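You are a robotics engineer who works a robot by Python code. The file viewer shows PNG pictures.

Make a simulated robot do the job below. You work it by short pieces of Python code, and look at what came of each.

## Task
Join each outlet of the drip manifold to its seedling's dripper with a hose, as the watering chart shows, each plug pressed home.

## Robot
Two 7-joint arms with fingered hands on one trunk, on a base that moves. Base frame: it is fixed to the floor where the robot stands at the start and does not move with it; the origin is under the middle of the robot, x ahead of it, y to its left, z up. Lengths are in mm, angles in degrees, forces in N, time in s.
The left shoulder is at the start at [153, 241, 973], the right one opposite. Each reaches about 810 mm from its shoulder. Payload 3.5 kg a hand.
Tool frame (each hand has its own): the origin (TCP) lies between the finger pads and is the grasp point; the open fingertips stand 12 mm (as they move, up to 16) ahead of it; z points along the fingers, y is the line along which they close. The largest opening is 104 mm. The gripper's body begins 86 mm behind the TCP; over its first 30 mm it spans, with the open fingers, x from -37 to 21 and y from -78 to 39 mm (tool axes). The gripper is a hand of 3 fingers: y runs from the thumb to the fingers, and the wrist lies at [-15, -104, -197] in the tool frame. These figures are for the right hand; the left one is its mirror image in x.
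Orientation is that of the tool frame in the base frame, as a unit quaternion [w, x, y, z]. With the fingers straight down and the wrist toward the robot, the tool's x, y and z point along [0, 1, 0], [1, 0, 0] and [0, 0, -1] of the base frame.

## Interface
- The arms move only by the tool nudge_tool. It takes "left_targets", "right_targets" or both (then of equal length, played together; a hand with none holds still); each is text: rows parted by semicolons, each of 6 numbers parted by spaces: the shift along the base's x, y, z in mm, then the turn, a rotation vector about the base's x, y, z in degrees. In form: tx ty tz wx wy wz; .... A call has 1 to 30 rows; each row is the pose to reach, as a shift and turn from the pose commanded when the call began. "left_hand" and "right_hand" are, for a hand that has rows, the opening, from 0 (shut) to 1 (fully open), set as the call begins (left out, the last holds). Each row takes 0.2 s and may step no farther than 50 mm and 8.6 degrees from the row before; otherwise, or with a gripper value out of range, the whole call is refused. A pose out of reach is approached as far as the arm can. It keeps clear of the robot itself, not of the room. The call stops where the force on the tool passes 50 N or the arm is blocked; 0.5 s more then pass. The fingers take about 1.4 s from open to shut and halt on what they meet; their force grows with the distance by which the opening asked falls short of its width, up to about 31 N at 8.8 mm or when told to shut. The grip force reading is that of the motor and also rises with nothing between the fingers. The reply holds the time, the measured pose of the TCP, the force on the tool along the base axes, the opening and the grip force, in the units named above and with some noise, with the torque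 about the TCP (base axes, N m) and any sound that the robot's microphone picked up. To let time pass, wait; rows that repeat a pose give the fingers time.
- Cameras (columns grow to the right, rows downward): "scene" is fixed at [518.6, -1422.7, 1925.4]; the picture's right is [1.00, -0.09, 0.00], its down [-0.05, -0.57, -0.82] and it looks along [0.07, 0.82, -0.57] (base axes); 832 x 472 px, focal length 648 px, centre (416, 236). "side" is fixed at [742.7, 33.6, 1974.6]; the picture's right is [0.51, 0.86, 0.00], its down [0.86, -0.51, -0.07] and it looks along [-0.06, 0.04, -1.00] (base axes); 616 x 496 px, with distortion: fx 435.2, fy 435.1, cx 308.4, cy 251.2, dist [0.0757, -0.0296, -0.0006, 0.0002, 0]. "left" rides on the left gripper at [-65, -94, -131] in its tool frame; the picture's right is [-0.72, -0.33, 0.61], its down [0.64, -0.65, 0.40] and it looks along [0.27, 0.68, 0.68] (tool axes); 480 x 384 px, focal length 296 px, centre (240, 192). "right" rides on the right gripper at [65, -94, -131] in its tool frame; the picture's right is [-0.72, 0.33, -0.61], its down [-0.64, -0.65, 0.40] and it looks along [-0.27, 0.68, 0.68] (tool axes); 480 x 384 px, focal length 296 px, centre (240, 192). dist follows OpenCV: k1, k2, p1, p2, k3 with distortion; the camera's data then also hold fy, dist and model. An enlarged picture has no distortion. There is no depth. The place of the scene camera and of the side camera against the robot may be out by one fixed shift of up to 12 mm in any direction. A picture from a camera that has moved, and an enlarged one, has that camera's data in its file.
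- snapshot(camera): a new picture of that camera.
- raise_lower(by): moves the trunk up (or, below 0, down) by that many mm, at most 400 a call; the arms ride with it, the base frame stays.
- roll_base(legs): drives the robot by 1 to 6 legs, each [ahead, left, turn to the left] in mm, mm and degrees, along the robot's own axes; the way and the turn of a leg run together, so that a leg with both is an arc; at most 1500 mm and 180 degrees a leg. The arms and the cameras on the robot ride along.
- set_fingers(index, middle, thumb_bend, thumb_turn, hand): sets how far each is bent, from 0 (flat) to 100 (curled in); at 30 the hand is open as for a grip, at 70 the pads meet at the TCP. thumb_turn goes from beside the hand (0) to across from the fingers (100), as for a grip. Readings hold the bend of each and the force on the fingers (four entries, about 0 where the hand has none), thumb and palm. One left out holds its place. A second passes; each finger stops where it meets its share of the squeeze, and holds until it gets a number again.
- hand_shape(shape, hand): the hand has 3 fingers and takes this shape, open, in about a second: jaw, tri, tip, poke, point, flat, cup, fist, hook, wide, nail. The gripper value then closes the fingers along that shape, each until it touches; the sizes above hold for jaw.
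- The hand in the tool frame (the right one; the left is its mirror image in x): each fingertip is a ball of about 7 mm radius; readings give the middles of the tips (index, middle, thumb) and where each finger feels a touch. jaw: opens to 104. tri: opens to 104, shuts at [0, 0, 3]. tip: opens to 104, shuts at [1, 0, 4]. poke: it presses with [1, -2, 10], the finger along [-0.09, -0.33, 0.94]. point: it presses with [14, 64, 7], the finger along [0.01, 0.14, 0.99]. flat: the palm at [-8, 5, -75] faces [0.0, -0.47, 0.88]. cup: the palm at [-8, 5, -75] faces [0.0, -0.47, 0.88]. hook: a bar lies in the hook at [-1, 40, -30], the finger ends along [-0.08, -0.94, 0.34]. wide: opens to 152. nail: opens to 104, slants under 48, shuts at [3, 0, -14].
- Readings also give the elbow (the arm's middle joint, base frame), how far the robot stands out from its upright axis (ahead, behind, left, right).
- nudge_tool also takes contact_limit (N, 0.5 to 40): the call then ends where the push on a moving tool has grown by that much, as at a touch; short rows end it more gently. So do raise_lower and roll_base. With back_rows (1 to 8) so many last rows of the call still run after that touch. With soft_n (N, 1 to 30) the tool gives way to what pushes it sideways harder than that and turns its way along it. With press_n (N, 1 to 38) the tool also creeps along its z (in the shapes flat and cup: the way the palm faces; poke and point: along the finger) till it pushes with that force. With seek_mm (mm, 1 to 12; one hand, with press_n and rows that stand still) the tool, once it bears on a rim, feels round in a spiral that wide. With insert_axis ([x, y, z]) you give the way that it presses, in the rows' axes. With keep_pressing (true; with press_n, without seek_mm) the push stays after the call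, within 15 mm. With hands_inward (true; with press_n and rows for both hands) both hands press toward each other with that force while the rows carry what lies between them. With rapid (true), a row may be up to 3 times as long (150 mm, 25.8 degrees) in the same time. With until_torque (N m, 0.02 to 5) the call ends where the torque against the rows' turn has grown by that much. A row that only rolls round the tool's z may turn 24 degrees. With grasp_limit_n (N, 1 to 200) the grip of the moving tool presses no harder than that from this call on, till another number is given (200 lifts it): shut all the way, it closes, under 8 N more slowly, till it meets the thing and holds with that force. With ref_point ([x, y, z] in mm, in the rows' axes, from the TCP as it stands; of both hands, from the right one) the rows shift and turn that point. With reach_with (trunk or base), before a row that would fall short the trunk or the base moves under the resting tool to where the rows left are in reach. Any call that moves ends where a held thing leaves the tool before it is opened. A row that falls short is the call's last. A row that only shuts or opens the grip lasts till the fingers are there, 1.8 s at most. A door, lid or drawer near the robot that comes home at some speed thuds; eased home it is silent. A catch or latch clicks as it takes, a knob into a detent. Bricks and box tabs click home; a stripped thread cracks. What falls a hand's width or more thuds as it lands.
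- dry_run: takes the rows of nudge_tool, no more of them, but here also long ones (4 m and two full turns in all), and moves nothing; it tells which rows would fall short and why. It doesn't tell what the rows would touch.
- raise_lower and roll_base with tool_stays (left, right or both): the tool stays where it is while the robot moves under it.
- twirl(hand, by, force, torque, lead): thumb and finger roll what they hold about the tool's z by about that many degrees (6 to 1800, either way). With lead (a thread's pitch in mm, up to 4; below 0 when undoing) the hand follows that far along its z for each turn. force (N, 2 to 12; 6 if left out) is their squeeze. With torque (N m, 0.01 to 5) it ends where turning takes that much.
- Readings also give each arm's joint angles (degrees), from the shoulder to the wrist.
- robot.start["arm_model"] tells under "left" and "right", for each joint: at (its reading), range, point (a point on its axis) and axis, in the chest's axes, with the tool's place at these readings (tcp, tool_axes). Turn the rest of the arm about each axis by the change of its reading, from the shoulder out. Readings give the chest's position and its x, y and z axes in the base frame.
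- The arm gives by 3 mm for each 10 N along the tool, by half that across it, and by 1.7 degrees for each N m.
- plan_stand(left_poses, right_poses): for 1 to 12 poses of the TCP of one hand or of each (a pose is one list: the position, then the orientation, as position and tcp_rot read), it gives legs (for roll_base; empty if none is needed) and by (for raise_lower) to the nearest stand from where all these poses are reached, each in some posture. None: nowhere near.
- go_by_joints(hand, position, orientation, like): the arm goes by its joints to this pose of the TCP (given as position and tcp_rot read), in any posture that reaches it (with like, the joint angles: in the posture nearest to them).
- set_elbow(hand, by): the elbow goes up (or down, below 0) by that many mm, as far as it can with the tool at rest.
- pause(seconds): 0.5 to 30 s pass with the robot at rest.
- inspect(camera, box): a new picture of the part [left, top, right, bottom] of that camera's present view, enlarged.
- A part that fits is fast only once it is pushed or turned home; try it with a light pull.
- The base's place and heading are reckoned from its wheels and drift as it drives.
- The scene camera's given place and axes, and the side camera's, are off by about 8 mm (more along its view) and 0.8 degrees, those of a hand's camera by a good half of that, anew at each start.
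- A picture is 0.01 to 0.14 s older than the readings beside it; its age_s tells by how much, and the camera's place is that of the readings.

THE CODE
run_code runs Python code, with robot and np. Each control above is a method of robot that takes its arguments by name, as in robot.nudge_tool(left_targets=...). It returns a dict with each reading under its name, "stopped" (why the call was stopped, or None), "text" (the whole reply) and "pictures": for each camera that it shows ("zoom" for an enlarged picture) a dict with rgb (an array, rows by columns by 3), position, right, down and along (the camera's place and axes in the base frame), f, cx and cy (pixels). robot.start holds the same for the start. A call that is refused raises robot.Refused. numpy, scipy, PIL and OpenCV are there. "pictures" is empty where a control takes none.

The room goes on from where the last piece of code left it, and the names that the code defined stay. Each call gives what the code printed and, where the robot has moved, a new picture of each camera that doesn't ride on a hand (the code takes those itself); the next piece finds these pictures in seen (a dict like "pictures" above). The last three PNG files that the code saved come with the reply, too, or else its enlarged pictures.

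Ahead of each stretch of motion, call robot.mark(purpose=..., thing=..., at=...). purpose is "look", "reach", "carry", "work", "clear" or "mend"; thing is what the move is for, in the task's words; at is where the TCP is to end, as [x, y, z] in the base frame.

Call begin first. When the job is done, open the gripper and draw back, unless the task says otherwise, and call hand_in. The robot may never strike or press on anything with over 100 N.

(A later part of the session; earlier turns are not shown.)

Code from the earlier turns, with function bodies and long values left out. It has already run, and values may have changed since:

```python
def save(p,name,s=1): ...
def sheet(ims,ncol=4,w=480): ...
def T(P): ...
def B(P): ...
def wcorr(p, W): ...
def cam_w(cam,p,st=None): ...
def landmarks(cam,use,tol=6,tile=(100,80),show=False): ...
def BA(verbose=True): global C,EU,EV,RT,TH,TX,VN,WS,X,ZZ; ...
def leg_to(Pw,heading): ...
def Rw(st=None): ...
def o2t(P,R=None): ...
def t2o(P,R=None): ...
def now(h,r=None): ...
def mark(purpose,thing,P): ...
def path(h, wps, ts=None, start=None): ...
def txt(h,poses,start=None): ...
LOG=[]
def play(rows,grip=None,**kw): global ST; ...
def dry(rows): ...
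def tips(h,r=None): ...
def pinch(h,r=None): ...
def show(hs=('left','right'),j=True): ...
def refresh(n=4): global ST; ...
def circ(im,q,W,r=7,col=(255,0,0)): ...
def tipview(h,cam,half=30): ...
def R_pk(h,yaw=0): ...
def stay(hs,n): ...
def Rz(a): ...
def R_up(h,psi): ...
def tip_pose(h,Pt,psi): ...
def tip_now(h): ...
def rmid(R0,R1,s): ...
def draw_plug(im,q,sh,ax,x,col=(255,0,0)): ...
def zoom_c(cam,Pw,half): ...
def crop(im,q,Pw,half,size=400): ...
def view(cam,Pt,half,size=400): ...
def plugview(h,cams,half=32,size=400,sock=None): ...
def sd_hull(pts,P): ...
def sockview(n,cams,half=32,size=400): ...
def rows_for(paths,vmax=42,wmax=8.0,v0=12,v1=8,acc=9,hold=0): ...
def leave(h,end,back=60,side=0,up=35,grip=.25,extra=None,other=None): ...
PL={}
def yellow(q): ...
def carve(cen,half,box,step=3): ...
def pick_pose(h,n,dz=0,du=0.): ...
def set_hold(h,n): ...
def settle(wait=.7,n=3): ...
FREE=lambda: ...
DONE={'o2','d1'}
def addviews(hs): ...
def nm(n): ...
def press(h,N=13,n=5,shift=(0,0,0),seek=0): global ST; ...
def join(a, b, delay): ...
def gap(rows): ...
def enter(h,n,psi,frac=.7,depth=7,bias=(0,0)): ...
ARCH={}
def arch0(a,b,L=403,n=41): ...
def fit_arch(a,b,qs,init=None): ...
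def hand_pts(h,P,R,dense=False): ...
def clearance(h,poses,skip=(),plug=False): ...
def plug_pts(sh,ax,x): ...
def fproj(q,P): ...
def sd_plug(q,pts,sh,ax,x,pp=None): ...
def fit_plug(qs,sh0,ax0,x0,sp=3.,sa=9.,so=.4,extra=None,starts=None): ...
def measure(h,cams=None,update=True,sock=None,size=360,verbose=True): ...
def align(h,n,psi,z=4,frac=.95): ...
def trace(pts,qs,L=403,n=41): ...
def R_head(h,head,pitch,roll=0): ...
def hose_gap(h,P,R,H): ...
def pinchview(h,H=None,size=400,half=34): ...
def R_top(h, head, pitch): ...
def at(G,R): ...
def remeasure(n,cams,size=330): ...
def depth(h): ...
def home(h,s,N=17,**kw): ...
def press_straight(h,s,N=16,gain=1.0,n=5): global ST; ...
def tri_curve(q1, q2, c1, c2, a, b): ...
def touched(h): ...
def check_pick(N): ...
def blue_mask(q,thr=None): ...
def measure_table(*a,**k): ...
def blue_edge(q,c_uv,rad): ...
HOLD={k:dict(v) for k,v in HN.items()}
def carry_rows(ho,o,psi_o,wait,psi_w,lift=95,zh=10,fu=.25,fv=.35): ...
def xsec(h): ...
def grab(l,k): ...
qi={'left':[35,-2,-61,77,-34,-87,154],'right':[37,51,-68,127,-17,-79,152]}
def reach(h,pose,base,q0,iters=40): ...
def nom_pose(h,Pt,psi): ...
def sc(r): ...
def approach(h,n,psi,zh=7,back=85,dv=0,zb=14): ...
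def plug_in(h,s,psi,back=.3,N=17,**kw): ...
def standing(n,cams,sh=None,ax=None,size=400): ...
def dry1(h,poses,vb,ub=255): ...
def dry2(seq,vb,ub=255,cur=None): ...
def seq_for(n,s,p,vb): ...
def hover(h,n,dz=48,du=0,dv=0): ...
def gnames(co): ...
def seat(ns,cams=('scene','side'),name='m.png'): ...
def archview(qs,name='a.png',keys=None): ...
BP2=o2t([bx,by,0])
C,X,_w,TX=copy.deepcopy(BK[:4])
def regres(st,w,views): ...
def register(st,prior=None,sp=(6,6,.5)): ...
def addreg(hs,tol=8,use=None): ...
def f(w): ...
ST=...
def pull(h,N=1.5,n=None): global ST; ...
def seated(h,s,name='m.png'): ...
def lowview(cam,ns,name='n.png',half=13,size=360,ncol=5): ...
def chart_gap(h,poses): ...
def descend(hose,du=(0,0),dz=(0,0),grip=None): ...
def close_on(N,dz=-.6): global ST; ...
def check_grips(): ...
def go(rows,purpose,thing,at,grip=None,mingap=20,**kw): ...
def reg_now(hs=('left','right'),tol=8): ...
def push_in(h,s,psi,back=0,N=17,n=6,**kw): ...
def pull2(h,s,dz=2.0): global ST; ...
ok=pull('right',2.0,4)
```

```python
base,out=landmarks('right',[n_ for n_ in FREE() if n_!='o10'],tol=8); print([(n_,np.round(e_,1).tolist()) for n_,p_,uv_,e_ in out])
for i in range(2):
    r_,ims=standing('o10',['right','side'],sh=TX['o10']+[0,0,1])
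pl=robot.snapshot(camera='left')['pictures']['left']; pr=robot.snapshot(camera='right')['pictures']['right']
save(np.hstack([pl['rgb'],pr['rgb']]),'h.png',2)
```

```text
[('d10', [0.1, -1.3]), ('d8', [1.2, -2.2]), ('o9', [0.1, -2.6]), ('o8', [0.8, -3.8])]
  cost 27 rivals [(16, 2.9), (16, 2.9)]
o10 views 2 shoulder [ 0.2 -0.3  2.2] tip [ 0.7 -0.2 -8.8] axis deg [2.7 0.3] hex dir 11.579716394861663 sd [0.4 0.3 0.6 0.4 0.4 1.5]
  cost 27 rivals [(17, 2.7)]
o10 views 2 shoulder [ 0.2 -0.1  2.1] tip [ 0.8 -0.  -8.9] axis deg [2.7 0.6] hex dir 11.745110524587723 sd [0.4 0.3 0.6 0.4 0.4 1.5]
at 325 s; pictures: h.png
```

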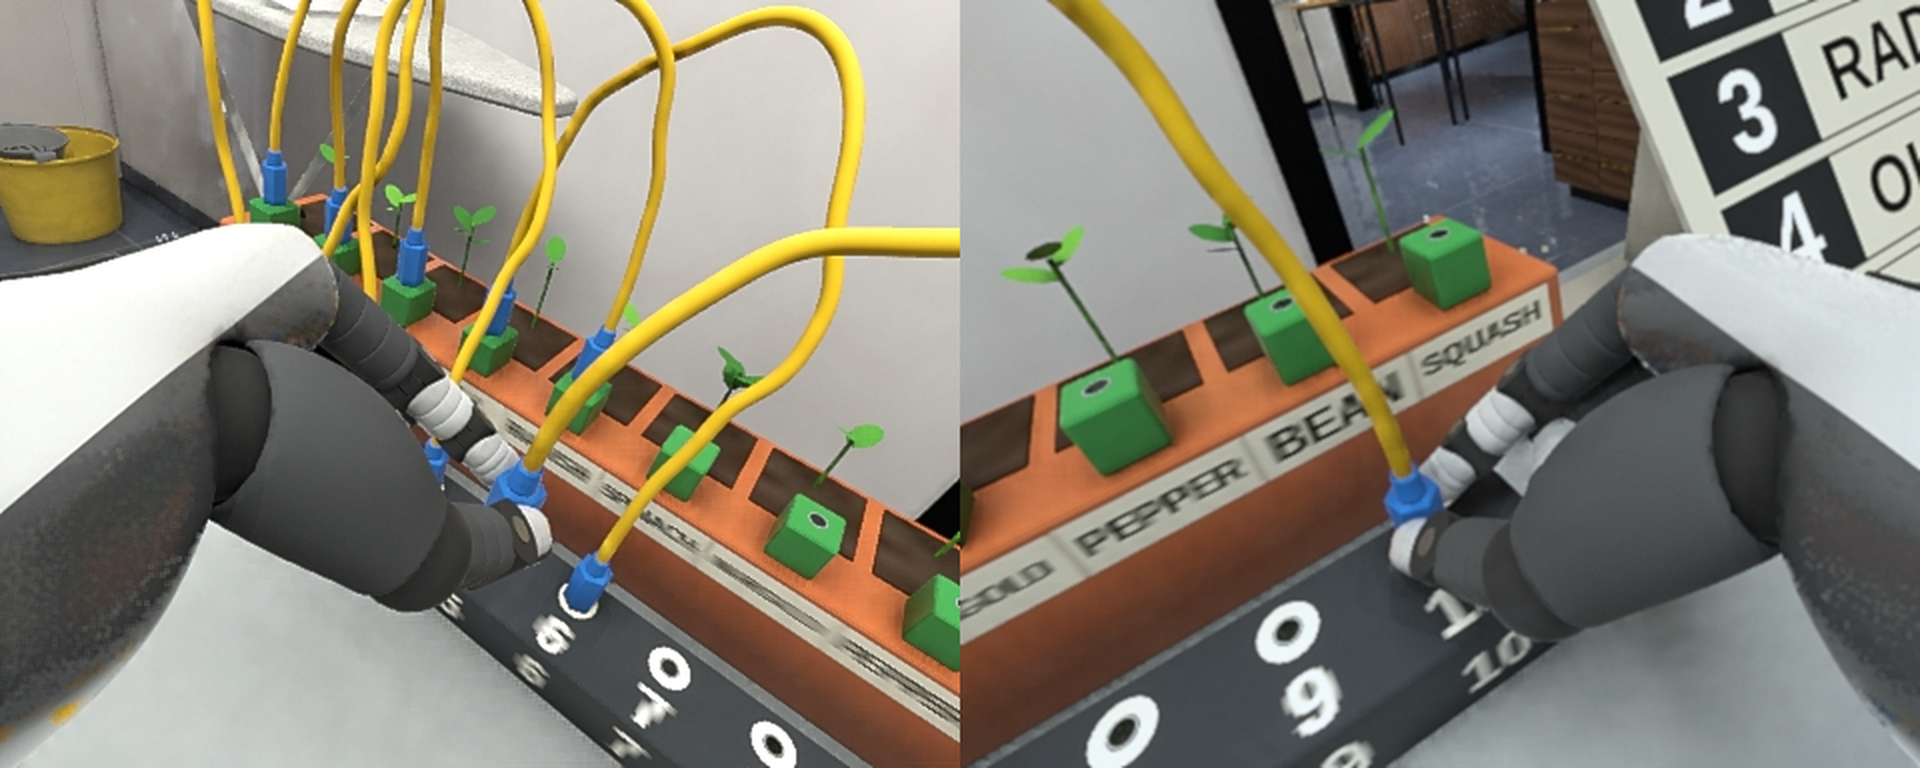

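```python
DONE.add('o10'); ARCH['o10']=arch0('o10','d8')
ER=hover('right','B4R',34)
ra=leave('right',ER,back=55,side=-5,up=30,extra=[(ER[0]+[0,130,35],rmid(now('right')[1],ER[1],.75))])
psi=28; A=approach('left','d8',psi,back=85,zb=14,zh=7)
rb=rows_for({'left':path('left',[A[0],A[1],A[2]])},vmax=24,v0=6,v1=4,acc=5)
rows=join(ra,rb,max(7,len(ra['right'])-len(rb['left']))); print(len(ra['right']),len(rb['left']),gap(rows),clearance('left',rows['left'],plug=True,skip=()),clearance('right',rows['right'],skip=('o10',)),chart_gap('right',rows['right']))
if chart_gap('right',rows['right'])[0]>15 and go(rows,'carry','other plug of hose 10 to the PEPPER dripper',A[2][0],grip={'right':.22}):
    reg_now(['left']); ims=measure('left',sock='d8',size=400); depth('left'); xsec('left'); ims+=sockview('o10',['scene','side'],22); save(sheet(ims,3,400),'m.png')
```

```text
20 12 [131, 131, 133, 137, 146, 177, 207, 232, 244, 250, 251, 249, 246, 247, 258, 283, 312, 333, 342, 348] {'hose o10': (-10, 'held', 19)} {} (42, 'middle', 3)
t 330.5 stopped None {}
  l pinch [869.8 -67.8 926.2] F [ 0.1 -0.4 -0.6] w 8.0 g 14.1 tips [[-0.8, 9.8, 3.4], [2.2, -13.0, 2.7]] q [36, 14, -50, 95, -28, -76, 137]
  r pinch [ 686.6 -632.3  841.4] F [1.  0.2 0.2] w 23.1 g 0.0 tips [[0.5, 17.8, 4.2], [0.0, -19.6, 3.1]] q [22, 71, -50, 115, 3, -68, 50]
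left [('o7', [3.1, -0.6]), ('o8', [1.8, -0.2]), ('d9', [1.3, 0.6])]
W [0.2 5.5 0.1] +- [0.3 0.3 0.1] [('l', 'o7', [0.9, -0.4]), ('l', 'o8', [-0.3, 0.1]), ('l', 'd9', [-0.3, 0.5])]
  cost 58 rivals []
left views 3 shift [ 0.8  0.2 -1.5] sd [0.3 0.4 0.5 0.3 0.9 1.1] offs [ 0.1 -0.4  0.1  0.3 -0.2 -0.3] tip [0.6 1.7 4.4] axis deg [3.4 3. ]
left grip: from shoulder 18.4 plug ahead of tips 0.8 w 8.0
index [ -0.8  12.9 -18.8] touch [  0.7   8.7 -18. ] thumb [ -2.2 -10.  -17.9] touch [  0.   -5.6 -18.1] hex x dir deg from ahead 28.04253534473399
at 331 s; pictures: scene, side, m.png
```

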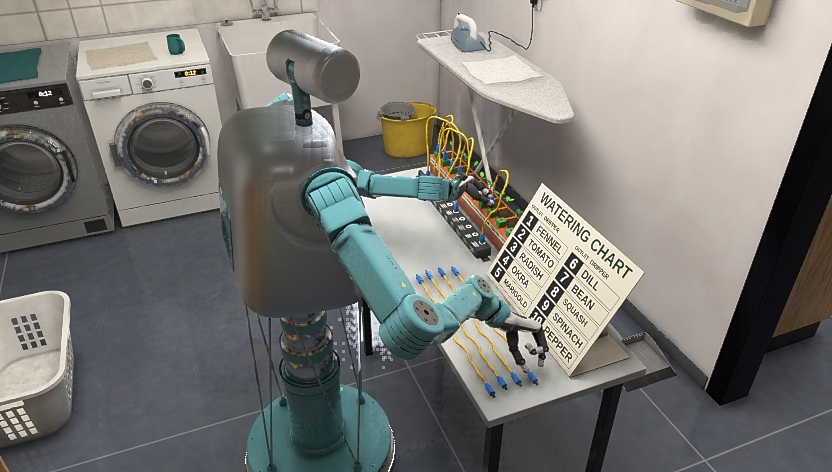

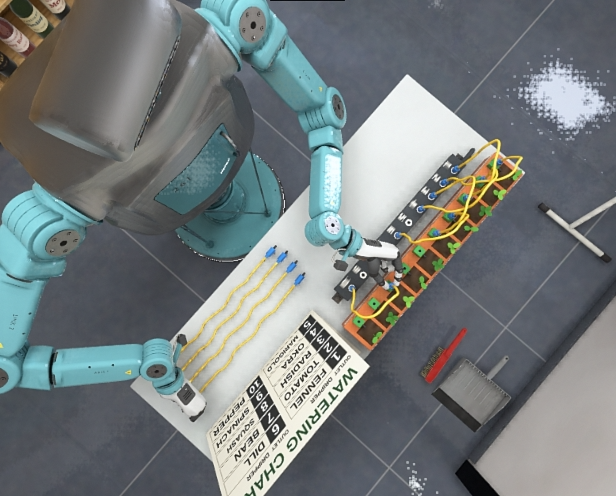

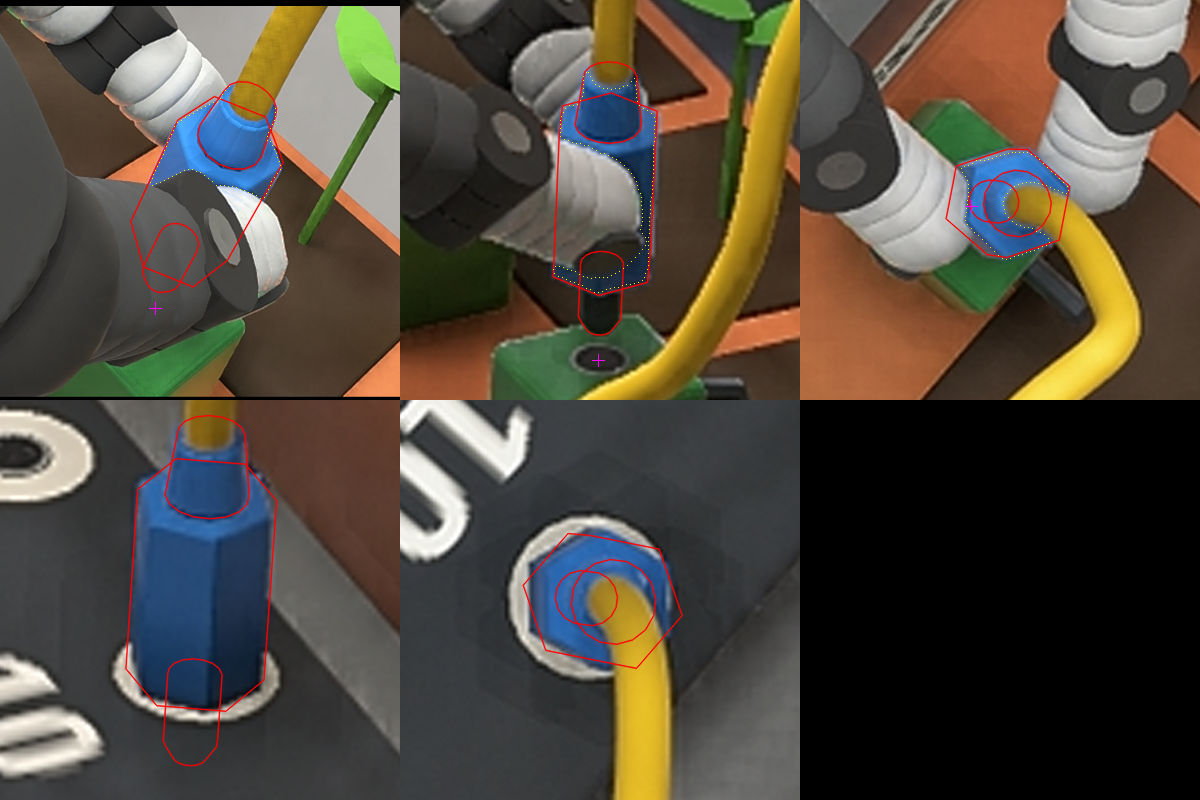

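```python
def check_pull(h,s,rel=7.):
    global ST
    P0=now(h)[0]; mark('work',f'light pull on the plug in {nm(s)}',P0+[0,0,3])
    ST=robot.nudge_tool(**{h+'_targets':f'0 0 {rel*.6:.2f} 0 0 0; 0 0 {rel:.2f} 0 0 0'}); LOG.append(ST['text'])
    print('eased: F',T(ST[h+'_wrist_force']),'moved',now(h)[0]-P0,ST.get('heard'))
    ST=robot.nudge_tool(**{h+'_targets':'; '.join(['0 0 0 0 0 0']*4)},press_n=2.5,insert_axis=[0,0,1]); LOG.append(ST['text'])
    F=T(ST[h+'_wrist_force']); d=now(h)[0]-P0; print('pull: moved',d,'F',F,'mean',ST.get(h+'_mean force'),ST.get('heard'),ST['stopped'])
    ok=F[2]<-1.5 and not ST.get('heard')
    if ok: DONE.add(s)
    return ok
if push_in('left','d8',28,back=0): print(check_pull('left','d8'))
seated('left','d8')
```

```text
t 332.1 stopped None {}
  l pinch [870.  -69.1 916.9] F [-1.9 -1.1  0.5] w 7.8 g 24.9 tips [[-6.3, 9.9, 3.8], [-0.2, -13.9, 3.5]]
tip [-1.4 -0.2 -8. ] None
press: None 333.7 heard snap
tip [ -0.4   0.9 -13.6] F [-0.3  2.6 14.4] z 910.5
eased: F [-0.4  1.8  5.1] moved [-1.  -0.5  0.7] None
pull: moved [ 1.2 -1.5  2.7] F [ 1.3  0.8 -5.5] mean [0.85, 0.99, -2.02] None None
True
  cost 62 rivals [(11, 3.5), (11, 3.5)]
left views 3 shift [ 0.3 -0.3 -1. ] sd [0.3 0.4 0.5 0.8 0.6 1.3] offs [ 0.3 -0.1 -0.   0.1  0.  -0.3] tip [ -0.3   0.6 -11.8] axis deg [-0.2  2.1]
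at 335 s; pictures: scene, side, m.png
```

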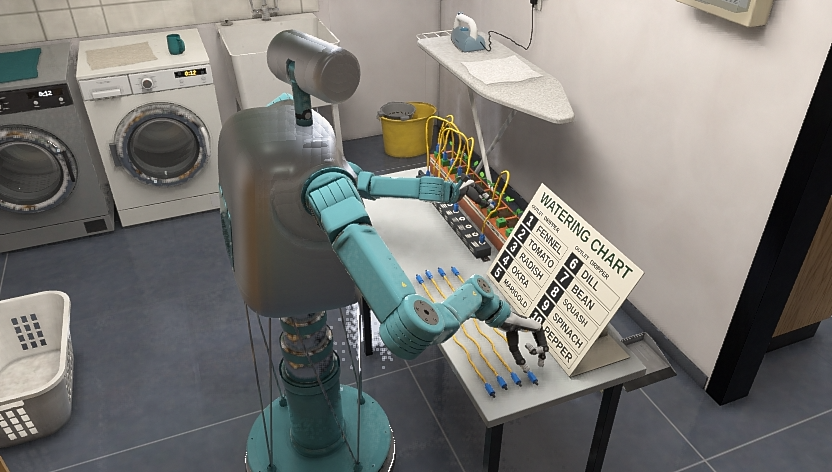

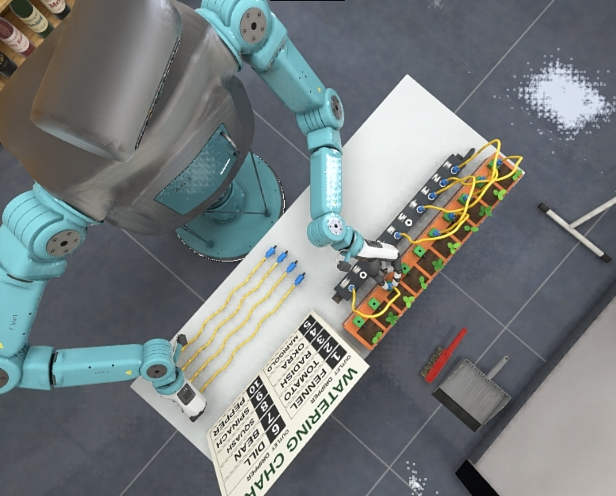

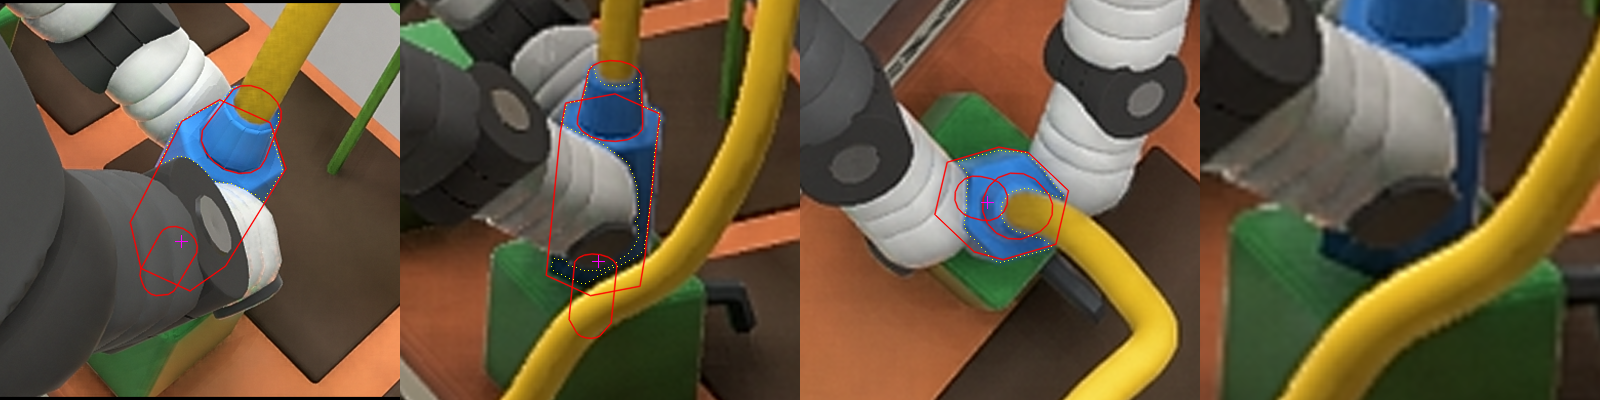

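```python
def exit_to(h,E,back=95,up=14,turn=.12):
    P,R=now(h); zb=-R[:,2].copy(); zb[2]=0; zb/=np.linalg.norm(zb); sv=np.sign(E[0][1]-P[1]); dv=abs(E[0][1]-P[1])
    wps=[(P+zb*20+[0,0,3],R),(P+zb*back+[0,0,up],R),(P+zb*(back+35)+[0,sv*min(70,dv*.3),up],rmid(R,E[1],turn)),(E[0]+[0,-sv*min(50,dv*.25),18],rmid(R,E[1],.85)),E]
    ra=rows_for({h:path(h,wps)},v0=8); ra[h]=[(P,R)]*2+ra[h]; return ra
qs=[view(c,[835,-40,950],190,900) for c in ('scene','side')]
fit_arch('o10','d8',qs); print(np.round(ARCH['o10'][::4]).astype(int).tolist())
ra=exit_to('left',hover('left','B4L',34),back=85,turn=.25); print(len(ra['left']),clearance('left',ra['left'],skip=('d8',)))
if go(ra,'reach','both plugs of the next hose',ra['left'][-1][0],grip={'left':.22}):
    ims=measure_table('B4L',['left','scene','side'])+measure_table('B4R',['right','scene','side']); save(sheet(ims,3,360),'m.png')
    lowview('left',['d8','o10','d5','d4','o6'])
    qs=[view(c,[835,-20,950],190,900) for c in ('scene','side')]; fit_arch('o10','d8',qs,ARCH['o10']); archview(qs,keys=['o10','o6'])
```

```text
[[809, -131, 862], [811, -137, 902], [819, -152, 938], [825, -167, 974], [816, -166, 1014], [831, -155, 1046], [860, -130, 1053], [876, -100, 1034], [879, -79, 1002], [873, -72, 964], [870, -69, 925]]
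21 {'hose o10': (6, 'thumb', 1)}
t 341.6 stopped None {}
  l pinch [ 692.8 -207.8  843. ] F [-0.2  1.1  0.2] w 21.6 g 0.0 tips [[-1.7, 18.9, 4.9], [1.2, -20.5, 2.5]] q [55, -15, -88, 68, 3, -110, 64]
  r pinch [ 686.8 -631.8  841.3] F [-0.4 -0.1 -0.2] w 23.1 g 0.0 tips [[0.5, 17.8, 4.2], [0.0, -19.6, 3.1]] q [22, 71, -50, 115, 3, -68, 50]
  cost 68 rivals [(0, 0.9), (0, 0.9)]
B4L views 3 shift [-2.9  0.6 -0. ] axis [-0.6  0.3] roll -8 sd [0.2 0.4 0.3 0.6 0.5 1.1] offs [ 0.4 -0.6 -0.4 -0.4  0.2 -0.1]
  cost 60 rivals []
B4R views 2 shift [-0.5  0.5 -1.4] axis [-1.3  0.6] roll -13 sd [0.3 0.4 0.3 0.6 0.6 2.8] offs [ 1.1 -0.  -0.7 -0.2]
at 342 s; pictures: scene, side, m.png, n.png, a.png
```

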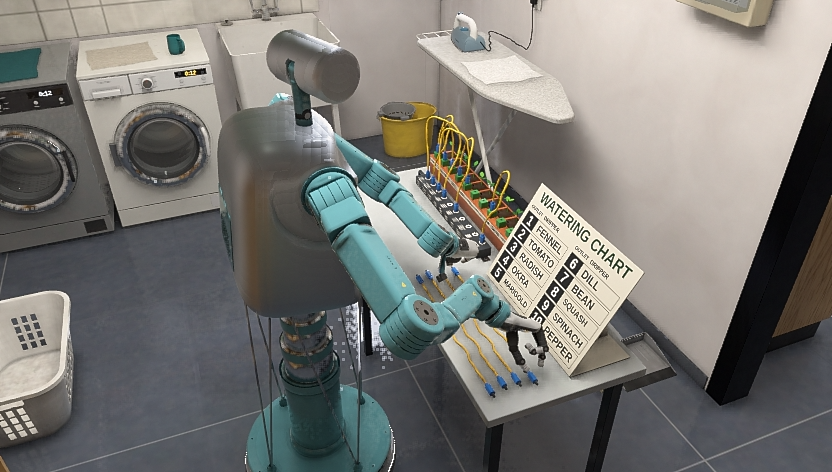

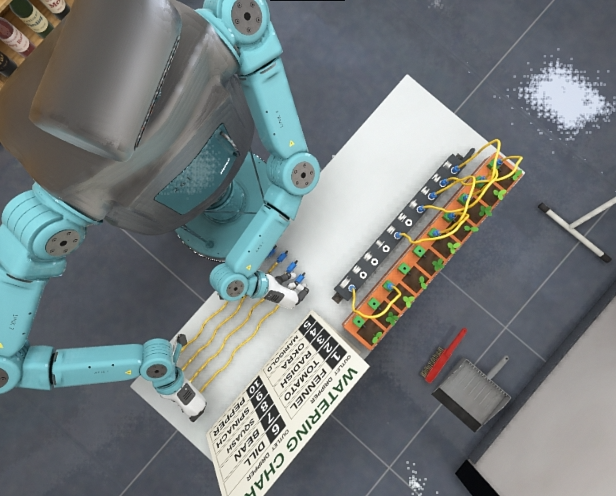

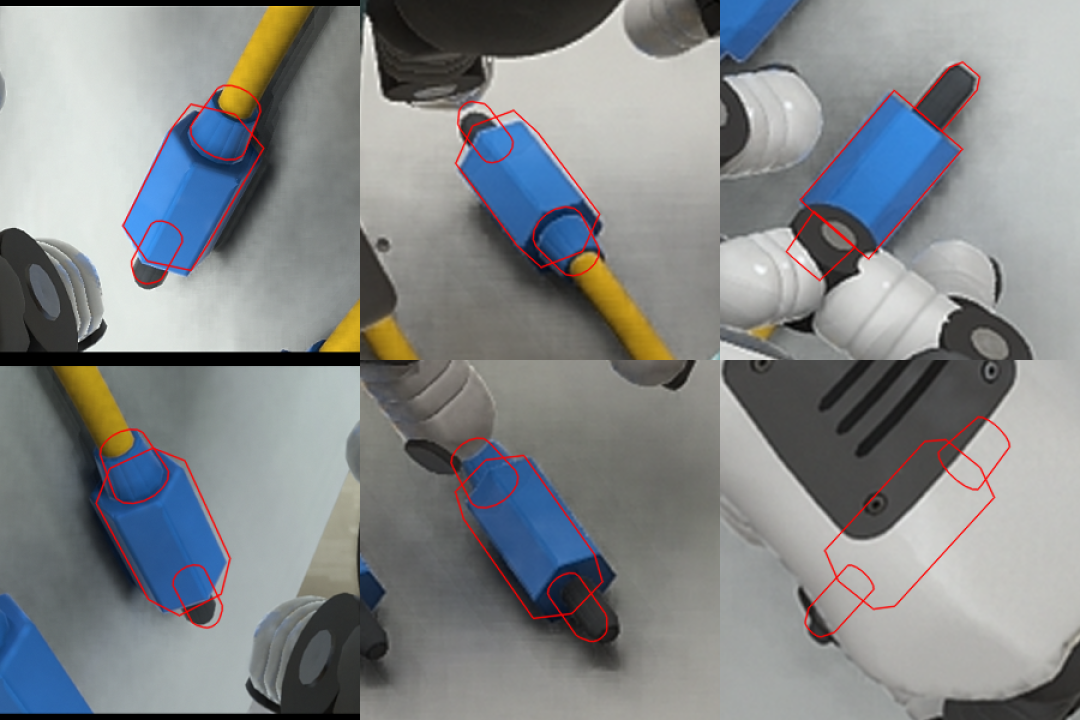

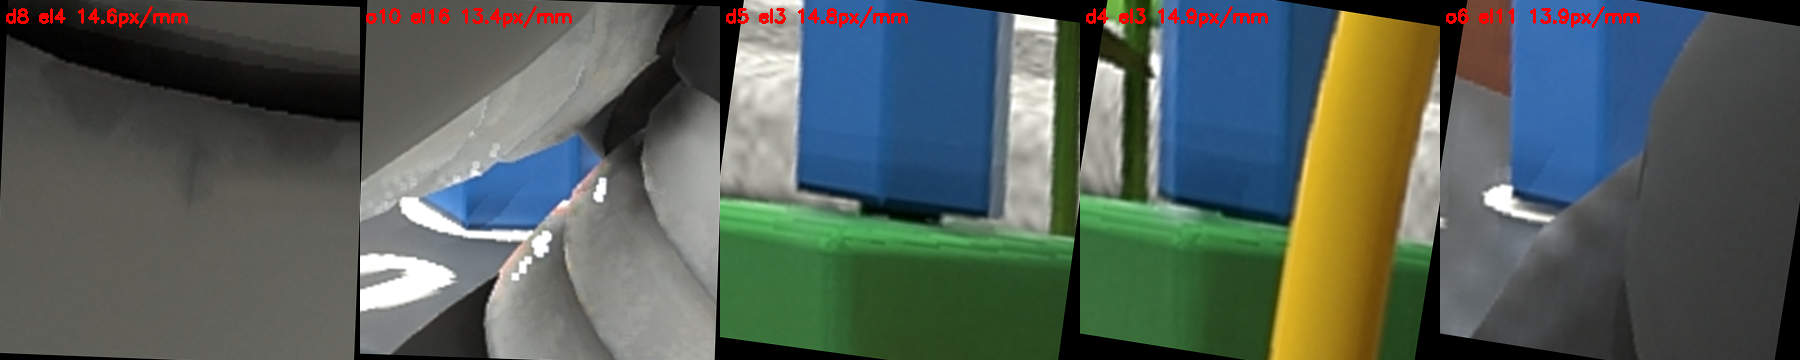

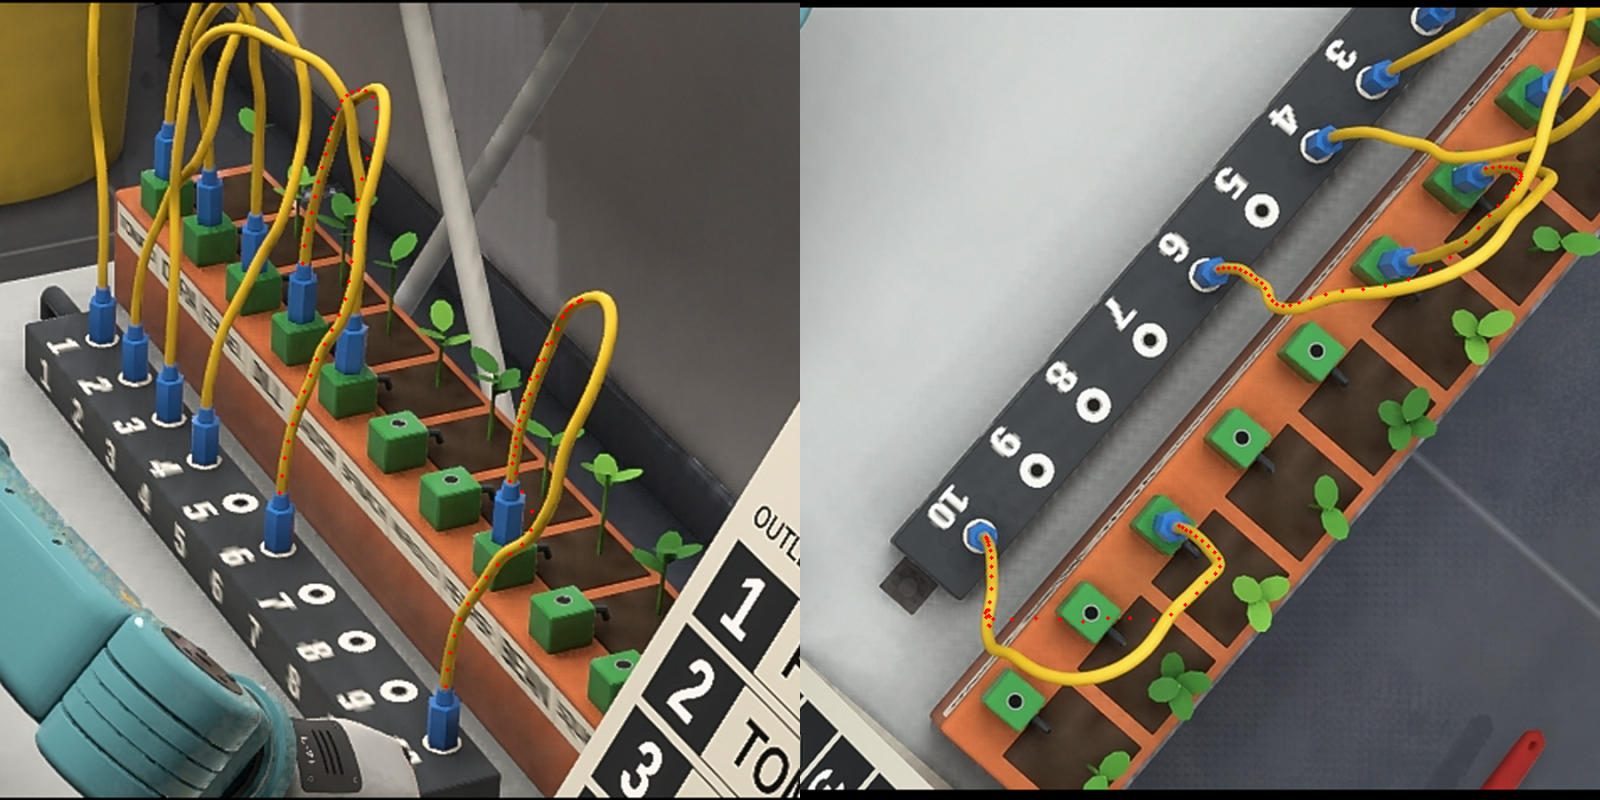

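```python
k9=900/800
c1=np.array([(447,685),(456,620),(480,580),(520,548),(550,510),(570,435),(600,370),(611,325),(597,296),(565,315),(540,370),(520,430),(513,478)])*k9
c2=np.array([(188,542),(192,580),(189,630),(205,655),(250,676),(300,676),(345,650),(380,605),(418,565),(405,545),(380,527)])*k9
tri_curve(qs[0],qs[1],c1,c2,'o10','d8'); fit_arch('o10','d8',qs,ARCH['o10']); print(np.round(ARCH['o10'][::4]).astype(int).tolist()); archview(qs,keys=['o10'])
def straighten(hose):
    PL[hose+'L']=(PL[hose+'L'][0],np.array([0,1.,0])); PL[hose+'R']=(PL[hose+'R'][0],np.array([0,-1.,0]))
straighten('B4')
N=descend('B4',du=(.5,1),dz=(-.3,-.5))
good=all(1.0<max(ST[h_+'_finger forces'])<8 and abs((pinch(h_)-PL[N[h_]][0])[2])<2.2 for h_ in N); print(good)
if good: close_on(N); H0={h_:dict(HOLD[h_]) for h_ in HOLD}; check_grips()
```

```text
[[809, -131, 862], [811, -136, 901], [819, -151, 938], [829, -171, 970], [838, -172, 1009], [856, -166, 1043], [873, -136, 1054], [877, -102, 1034], [881, -79, 1003], [874, -72, 964], [870, -69, 925]]
t 342.9 stopped None {}
  l pinch [ 691.7 -204.9  810.7] F [ 0.5 -0.9  2.1] w 21.6 g 0.1 tips [[0.4, 19.5, 3.9], [1.2, -20.5, 2.5]] q [52, -16, -90, 62, 1, -105, 65]
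  r pinch [ 689.5 -631.3  808.5] F [-0.5 -0.  -1.2] w 23.1 g 0.1 tips [[0.5, 17.8, 4.2], [0.0, -19.6, 3.1]] q [21, 66, -51, 109, 0, -66, 50]
left [0.8, 0.0, 0.0, 0.0, 1.8, 0.0] [[-2.7, 21.3, 13.6], None, [-2.5, -23.1, 12.3]] pinch-plug [1.8 1.4 1.3]
right [0.0, 0.0, 0.1, 0.0, 0.1, 0.0] None pinch-plug [2.4 0.6 0.4]
False
at 343 s; pictures: scene, side, a.png
```

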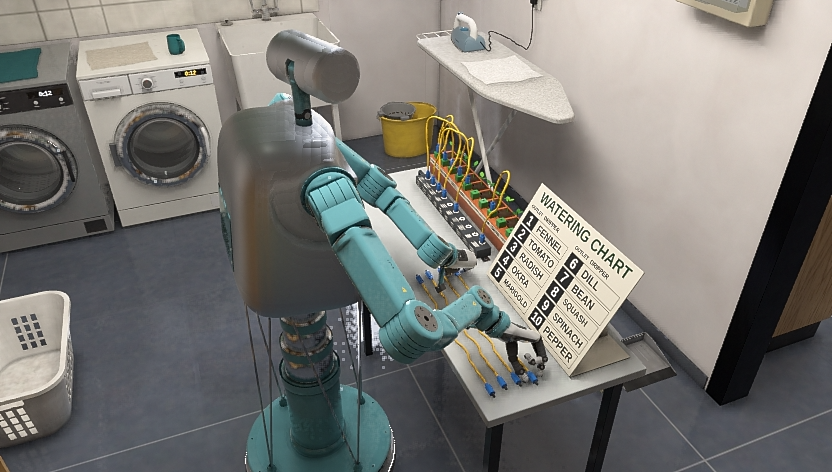

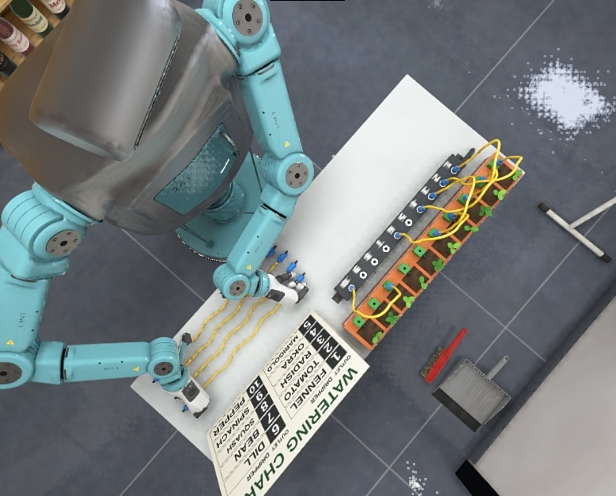

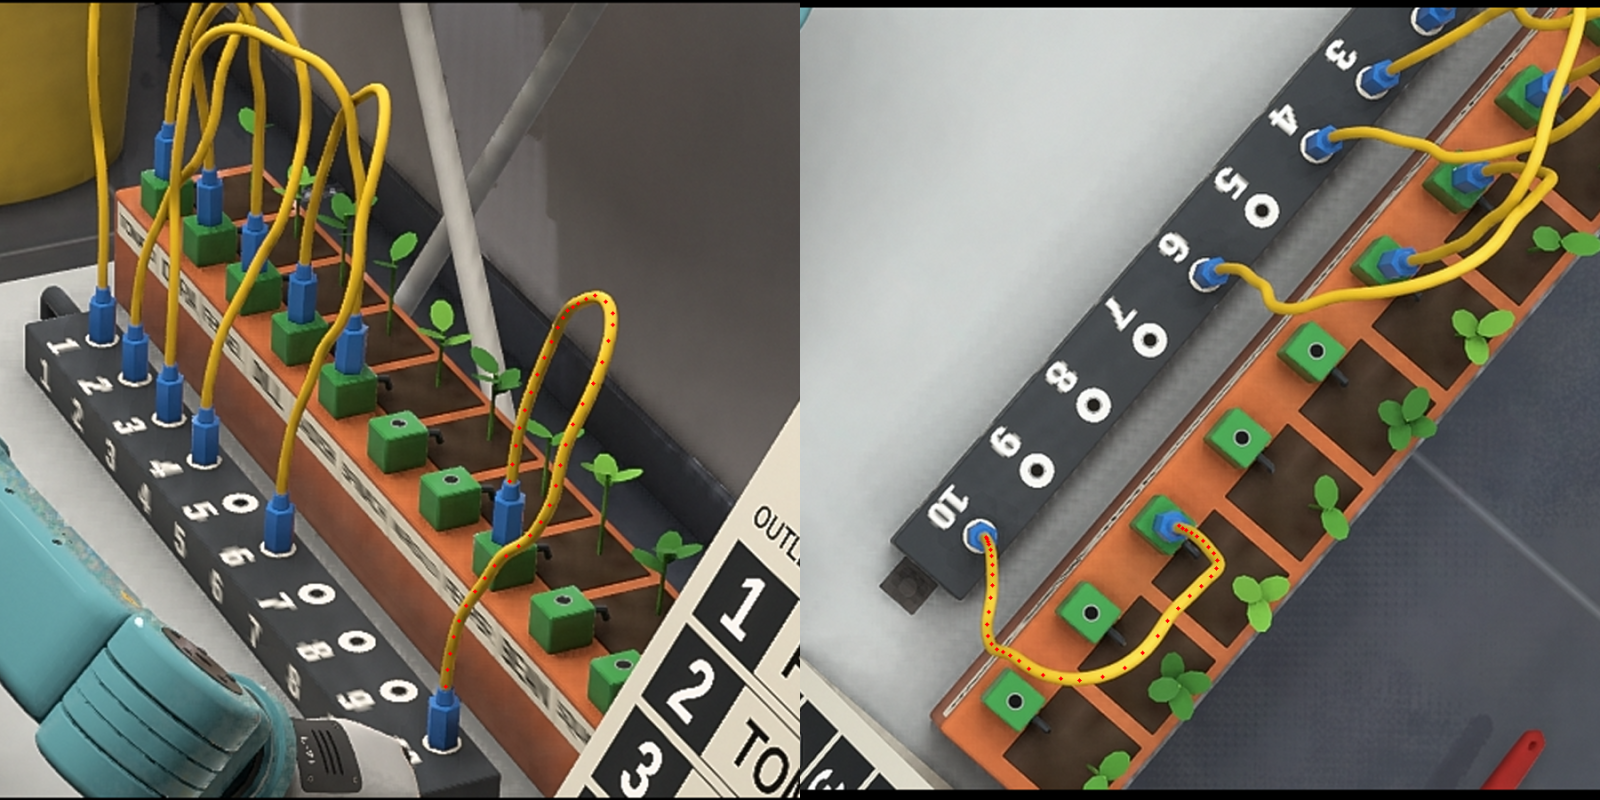

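```python
def last_mm(N,want=3.):
    global ST
    for i in range(3):
        f={h:sum(ST[h+'_finger forces']) for h in N}
        if min(f.values())>1.2: return True
        a={h+'_targets':f'0 0 {-1.5 if f[h]<.6 else -max(0,(want-f[h])*.4):.2f} 0 0 0' for h in N}
        ST=robot.nudge_tool(**a); LOG.append(ST['text']); print({h:(ST[h+'_finger forces'],round(pinch(h)[2],1)) for h in N})
    return min(sum(ST[h+'_finger forces']) for h in N)>1.2
if last_mm(N): close_on(N); H0={h_:dict(HOLD[h_]) for h_ in HOLD}; check_grips()
```

```text
{'left': ([0.1, 0.0, 0.0, 0.0, 2.9, 0.0], np.float64(809.0)), 'right': ([0.0, 0.0, 0.1, 0.0, 1.7, 0.1], np.float64(810.0))}
t 345.1 stopped None {}
  l pinch [ 692.8 -205.9  810.4] F [0.8 0.2 2.5] w 9.8 g 30.9 tips [[-1.4, 12.0, 3.1], [1.5, -10.8, 2.4]]
  r pinch [ 688.8 -631.5  808.5] F [ 0.4 -1.3  2. ] w 10.2 g 18.9 tips [[1.0, 11.6, 4.5], [-1.2, -12.2, 3.6]]
left grip from shoulder 14.9 off axis [3.1 0.  0.9] w 9.8 forces [29.7, 0.0, 0.0, 0.0, 27.9, 0.0]
right grip from shoulder 16.2 off axis [2.2 0.  0.5] w 10.2 forces [14.2, 0.1, 0.1, 0.1, 13.3, 0.1]
  cost 69 rivals [(4, 1.4), (5, 1.3)]
left views 3 shift [-2.1 -1.2 -0.7] sd [0.3 0.4 0.4 1.4 1.  2.5] offs [ 0.5  0.2  0.2 -0.5 -0.   0.2] tip [ 690.1 -181.1  811. ] axis deg [-1.7 57.2]
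left grip: from shoulder 13.9 plug ahead of tips 0.8 w 9.8
index [  0.7  13.3 -15.5] touch [  1.2  10.7 -14.7] thumb [ -2.1  -9.3 -12.2] touch [ -1.9  -5.8 -12.5] hex x dir deg from ahead 20.878863351504403
  cost 135 rivals [(146, 2.3)]
right views 3 shift [ 0.8 -0.4 -1. ] sd [0.3 0.3 0.4 1.  0.9 1.8] offs [ 0.4  0.2 -0.8 -0.3  0.1 -0.3] tip [ 691.3 -658.8  807.4] axis deg [  2.6 -57.2]
right grip: from shoulder 16.9 plug ahead of tips 1.3 w 10.2
index [ -0.3  10.7 -16.6] touch [ -0.7   8.  -17.8] thumb [ -1.8 -13.2 -16. ] touch [ -1.4  -8.4 -16.2] hex x dir deg from ahead 20.32232991835511
at 345 s; pictures: scene, side, m.png
```

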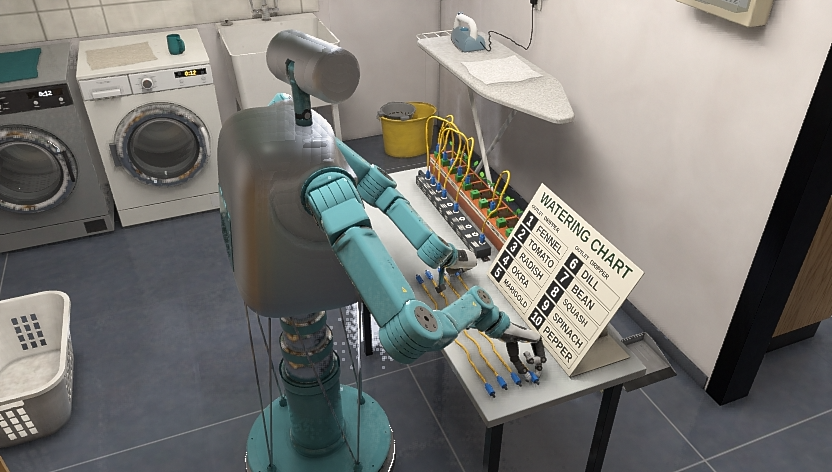

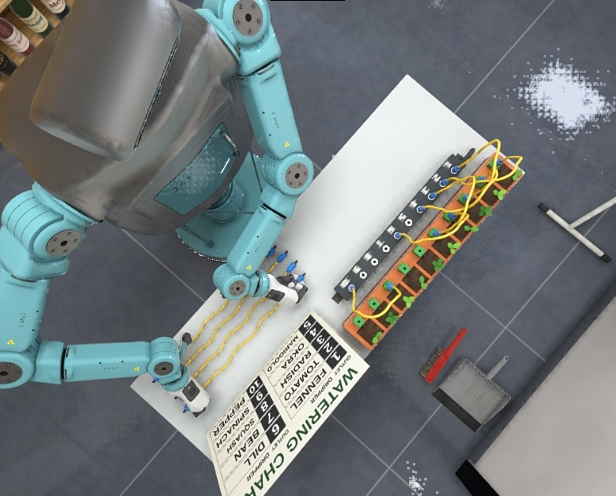

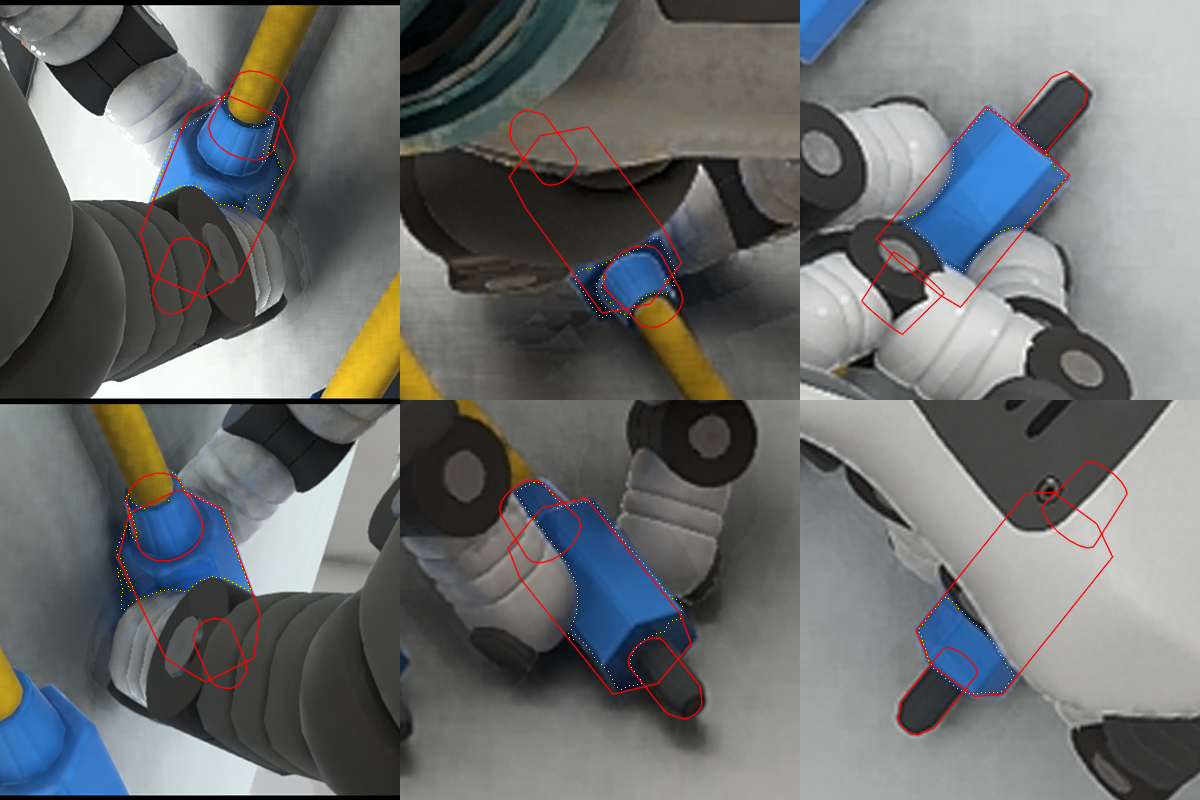

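```python
for h_ in HOLD: HOLD[h_]=dict(sh=(HOLD[h_]['sh']+H0[h_]['sh'])/2,ax=H0[h_]['ax'],x=HOLD[h_]['x'])
for psi in (15,20,25,30):
    E=tip_pose('right',TX['o9']+[0,0,10],psi); E2=tip_pose('right',TX['o9']+[0,0,-11],psi)
    print(psi,clearance('right',[E,E,E,E2]),sc(reach('right',E2,(BP2[0],BP2[1],0),qi['right'],60)))
psi=23
rows=carry_rows('right','o9',psi,[748,126,905],35,zh=10,fu=.1,fv=.42,lift=85)
print(clearance('left',rows['left'],plug=True),clearance('right',rows['right'],plug=True),gap(rows),chart_gap('right',rows['right']))
ext={'left':rows['left']+[rows['left'][-1]],'right':rows['right']+[tip_pose('right',TX['o9']+[0,0,-18],psi)]}
print(dry(ext)[:400])
```

```text
15 {'plug o10': (15, 'index', 3)} -71
20 {'plug o10': (13, 'middle', 3)} -20
25 {'hose o10': (14, 'middle', 3), 'plug o10': (10, 'middle', 3)} 2
30 {'plug o10': (6, 'middle', 3), 'hose o10': (11, 'middle', 3)} 5
20 sep [418, 402, 373, 343, 313, 283, 253, 225, 207, 224]
{} {} [111, 106, 101, 89, 79, 70, 64, 58, 54, 50, 47, 45, 43, 42, 43, 45, 52, 68, 78, 84] (65, 'index', 0)
every row is in reach
left fingertips at the last pose, as now bent (base frame): [[679.0, 351.0, 929.0], [625.0, 349.0, 954.0], [669.0, 330.0, 927.0]]
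right fingertips at the last pose, as now bent (base frame): [[805.0, 149.0, 839.0], [755.0, 129.0, 864.0], [788.0, 166.0, 838.0]]
at 345 s; pictures: scene, side
```

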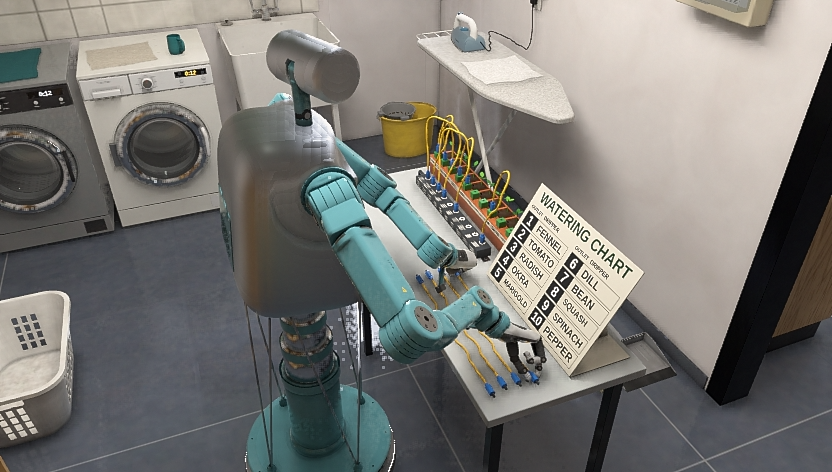

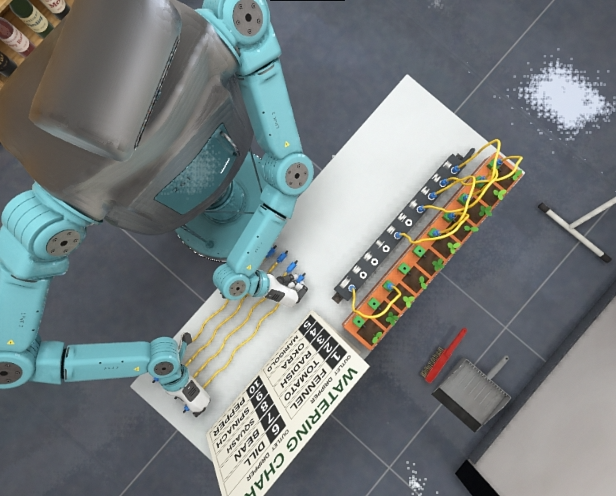

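```python
psi=28
rows=carry_rows('right','o9',psi,[748,126,905],35,zh=10,fu=.1,fv=.42,lift=85)
print(clearance('right',rows['right'],plug=True))
if go(rows,'carry','hose to outlet 9',rows['right'][-1][0]):
    reg_now(['right'])
    ims=measure('right',sock='o9',size=400); depth('right'); ims+=measure('left',size=400); depth('left'); save(sheet(ims,3,400),'m.png')
```

```text
19 sep [418, 401, 370, 339, 307, 276, 246, 219, 216, 230]
{'hose o10': (12, 'middle', 18)}
t 349.4 stopped None {}
  l pinch [749.3 126.5 929.2] F [ 0.2 -0.7 -0.1] w 10.5 g 13.9 tips [[-1.4, 12.0, 3.1], [-0.7, -11.4, 3.4]] q [39, 69, -72, 126, -16, -64, 163]
  r pinch [809.1 -84.4 868.5] F [ 0.3 -1.5 -0.6] w 9.8 g 13.8 tips [[1.3, 12.1, 2.3], [2.3, -11.7, 3.1]] q [41, -12, -71, 65, -34, -85, 155]
right [('d10', [-0.9, 0.5]), ('d9', [-0.8, 0.5]), ('d7', [-0.6, 0.5]), ('o8', [-1.0, 0.5])]
W [0.2 4.7 0.1] +- [0.3 0.3 0.1] [('r', 'd10', [-0.2, 0.2]), ('r', 'd9', [-0.0, 0.2]), ('r', 'd7', [0.4, 0.0]), ('r', 'o8', [-0.1, -0.0])]
  cost 52 rivals [(23, 9.8), (23, 9.8)]
right views 3 shift [0.6 2.1 3.4] sd [0.3 0.3 0.4 0.6 0.4 1.4] offs [-0.1 -0.   0.2 -0.  -0.3 -0.2] tip [-0.3  2.9 12.4] axis deg [-3.3  3.3]
right grip: from shoulder 15.2 plug ahead of tips 1.6 w 9.8
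  cost 28 rivals [(26, 6.4), (26, 6.4)]
left views 3 shift [ 0.  -2.4 -0.8] sd [0.3 0.4 0.5 0.7 0.6 1.4] offs [-0.   0.4  0.3 -0.3  0.1 -0.3] tip [746.1 123.4 902.4] axis deg [-4.   0.3]
left grip: from shoulder 16.2 plug ahead of tips 0.4 w 10.5
at 349 s; pictures: scene, side, m.png
```

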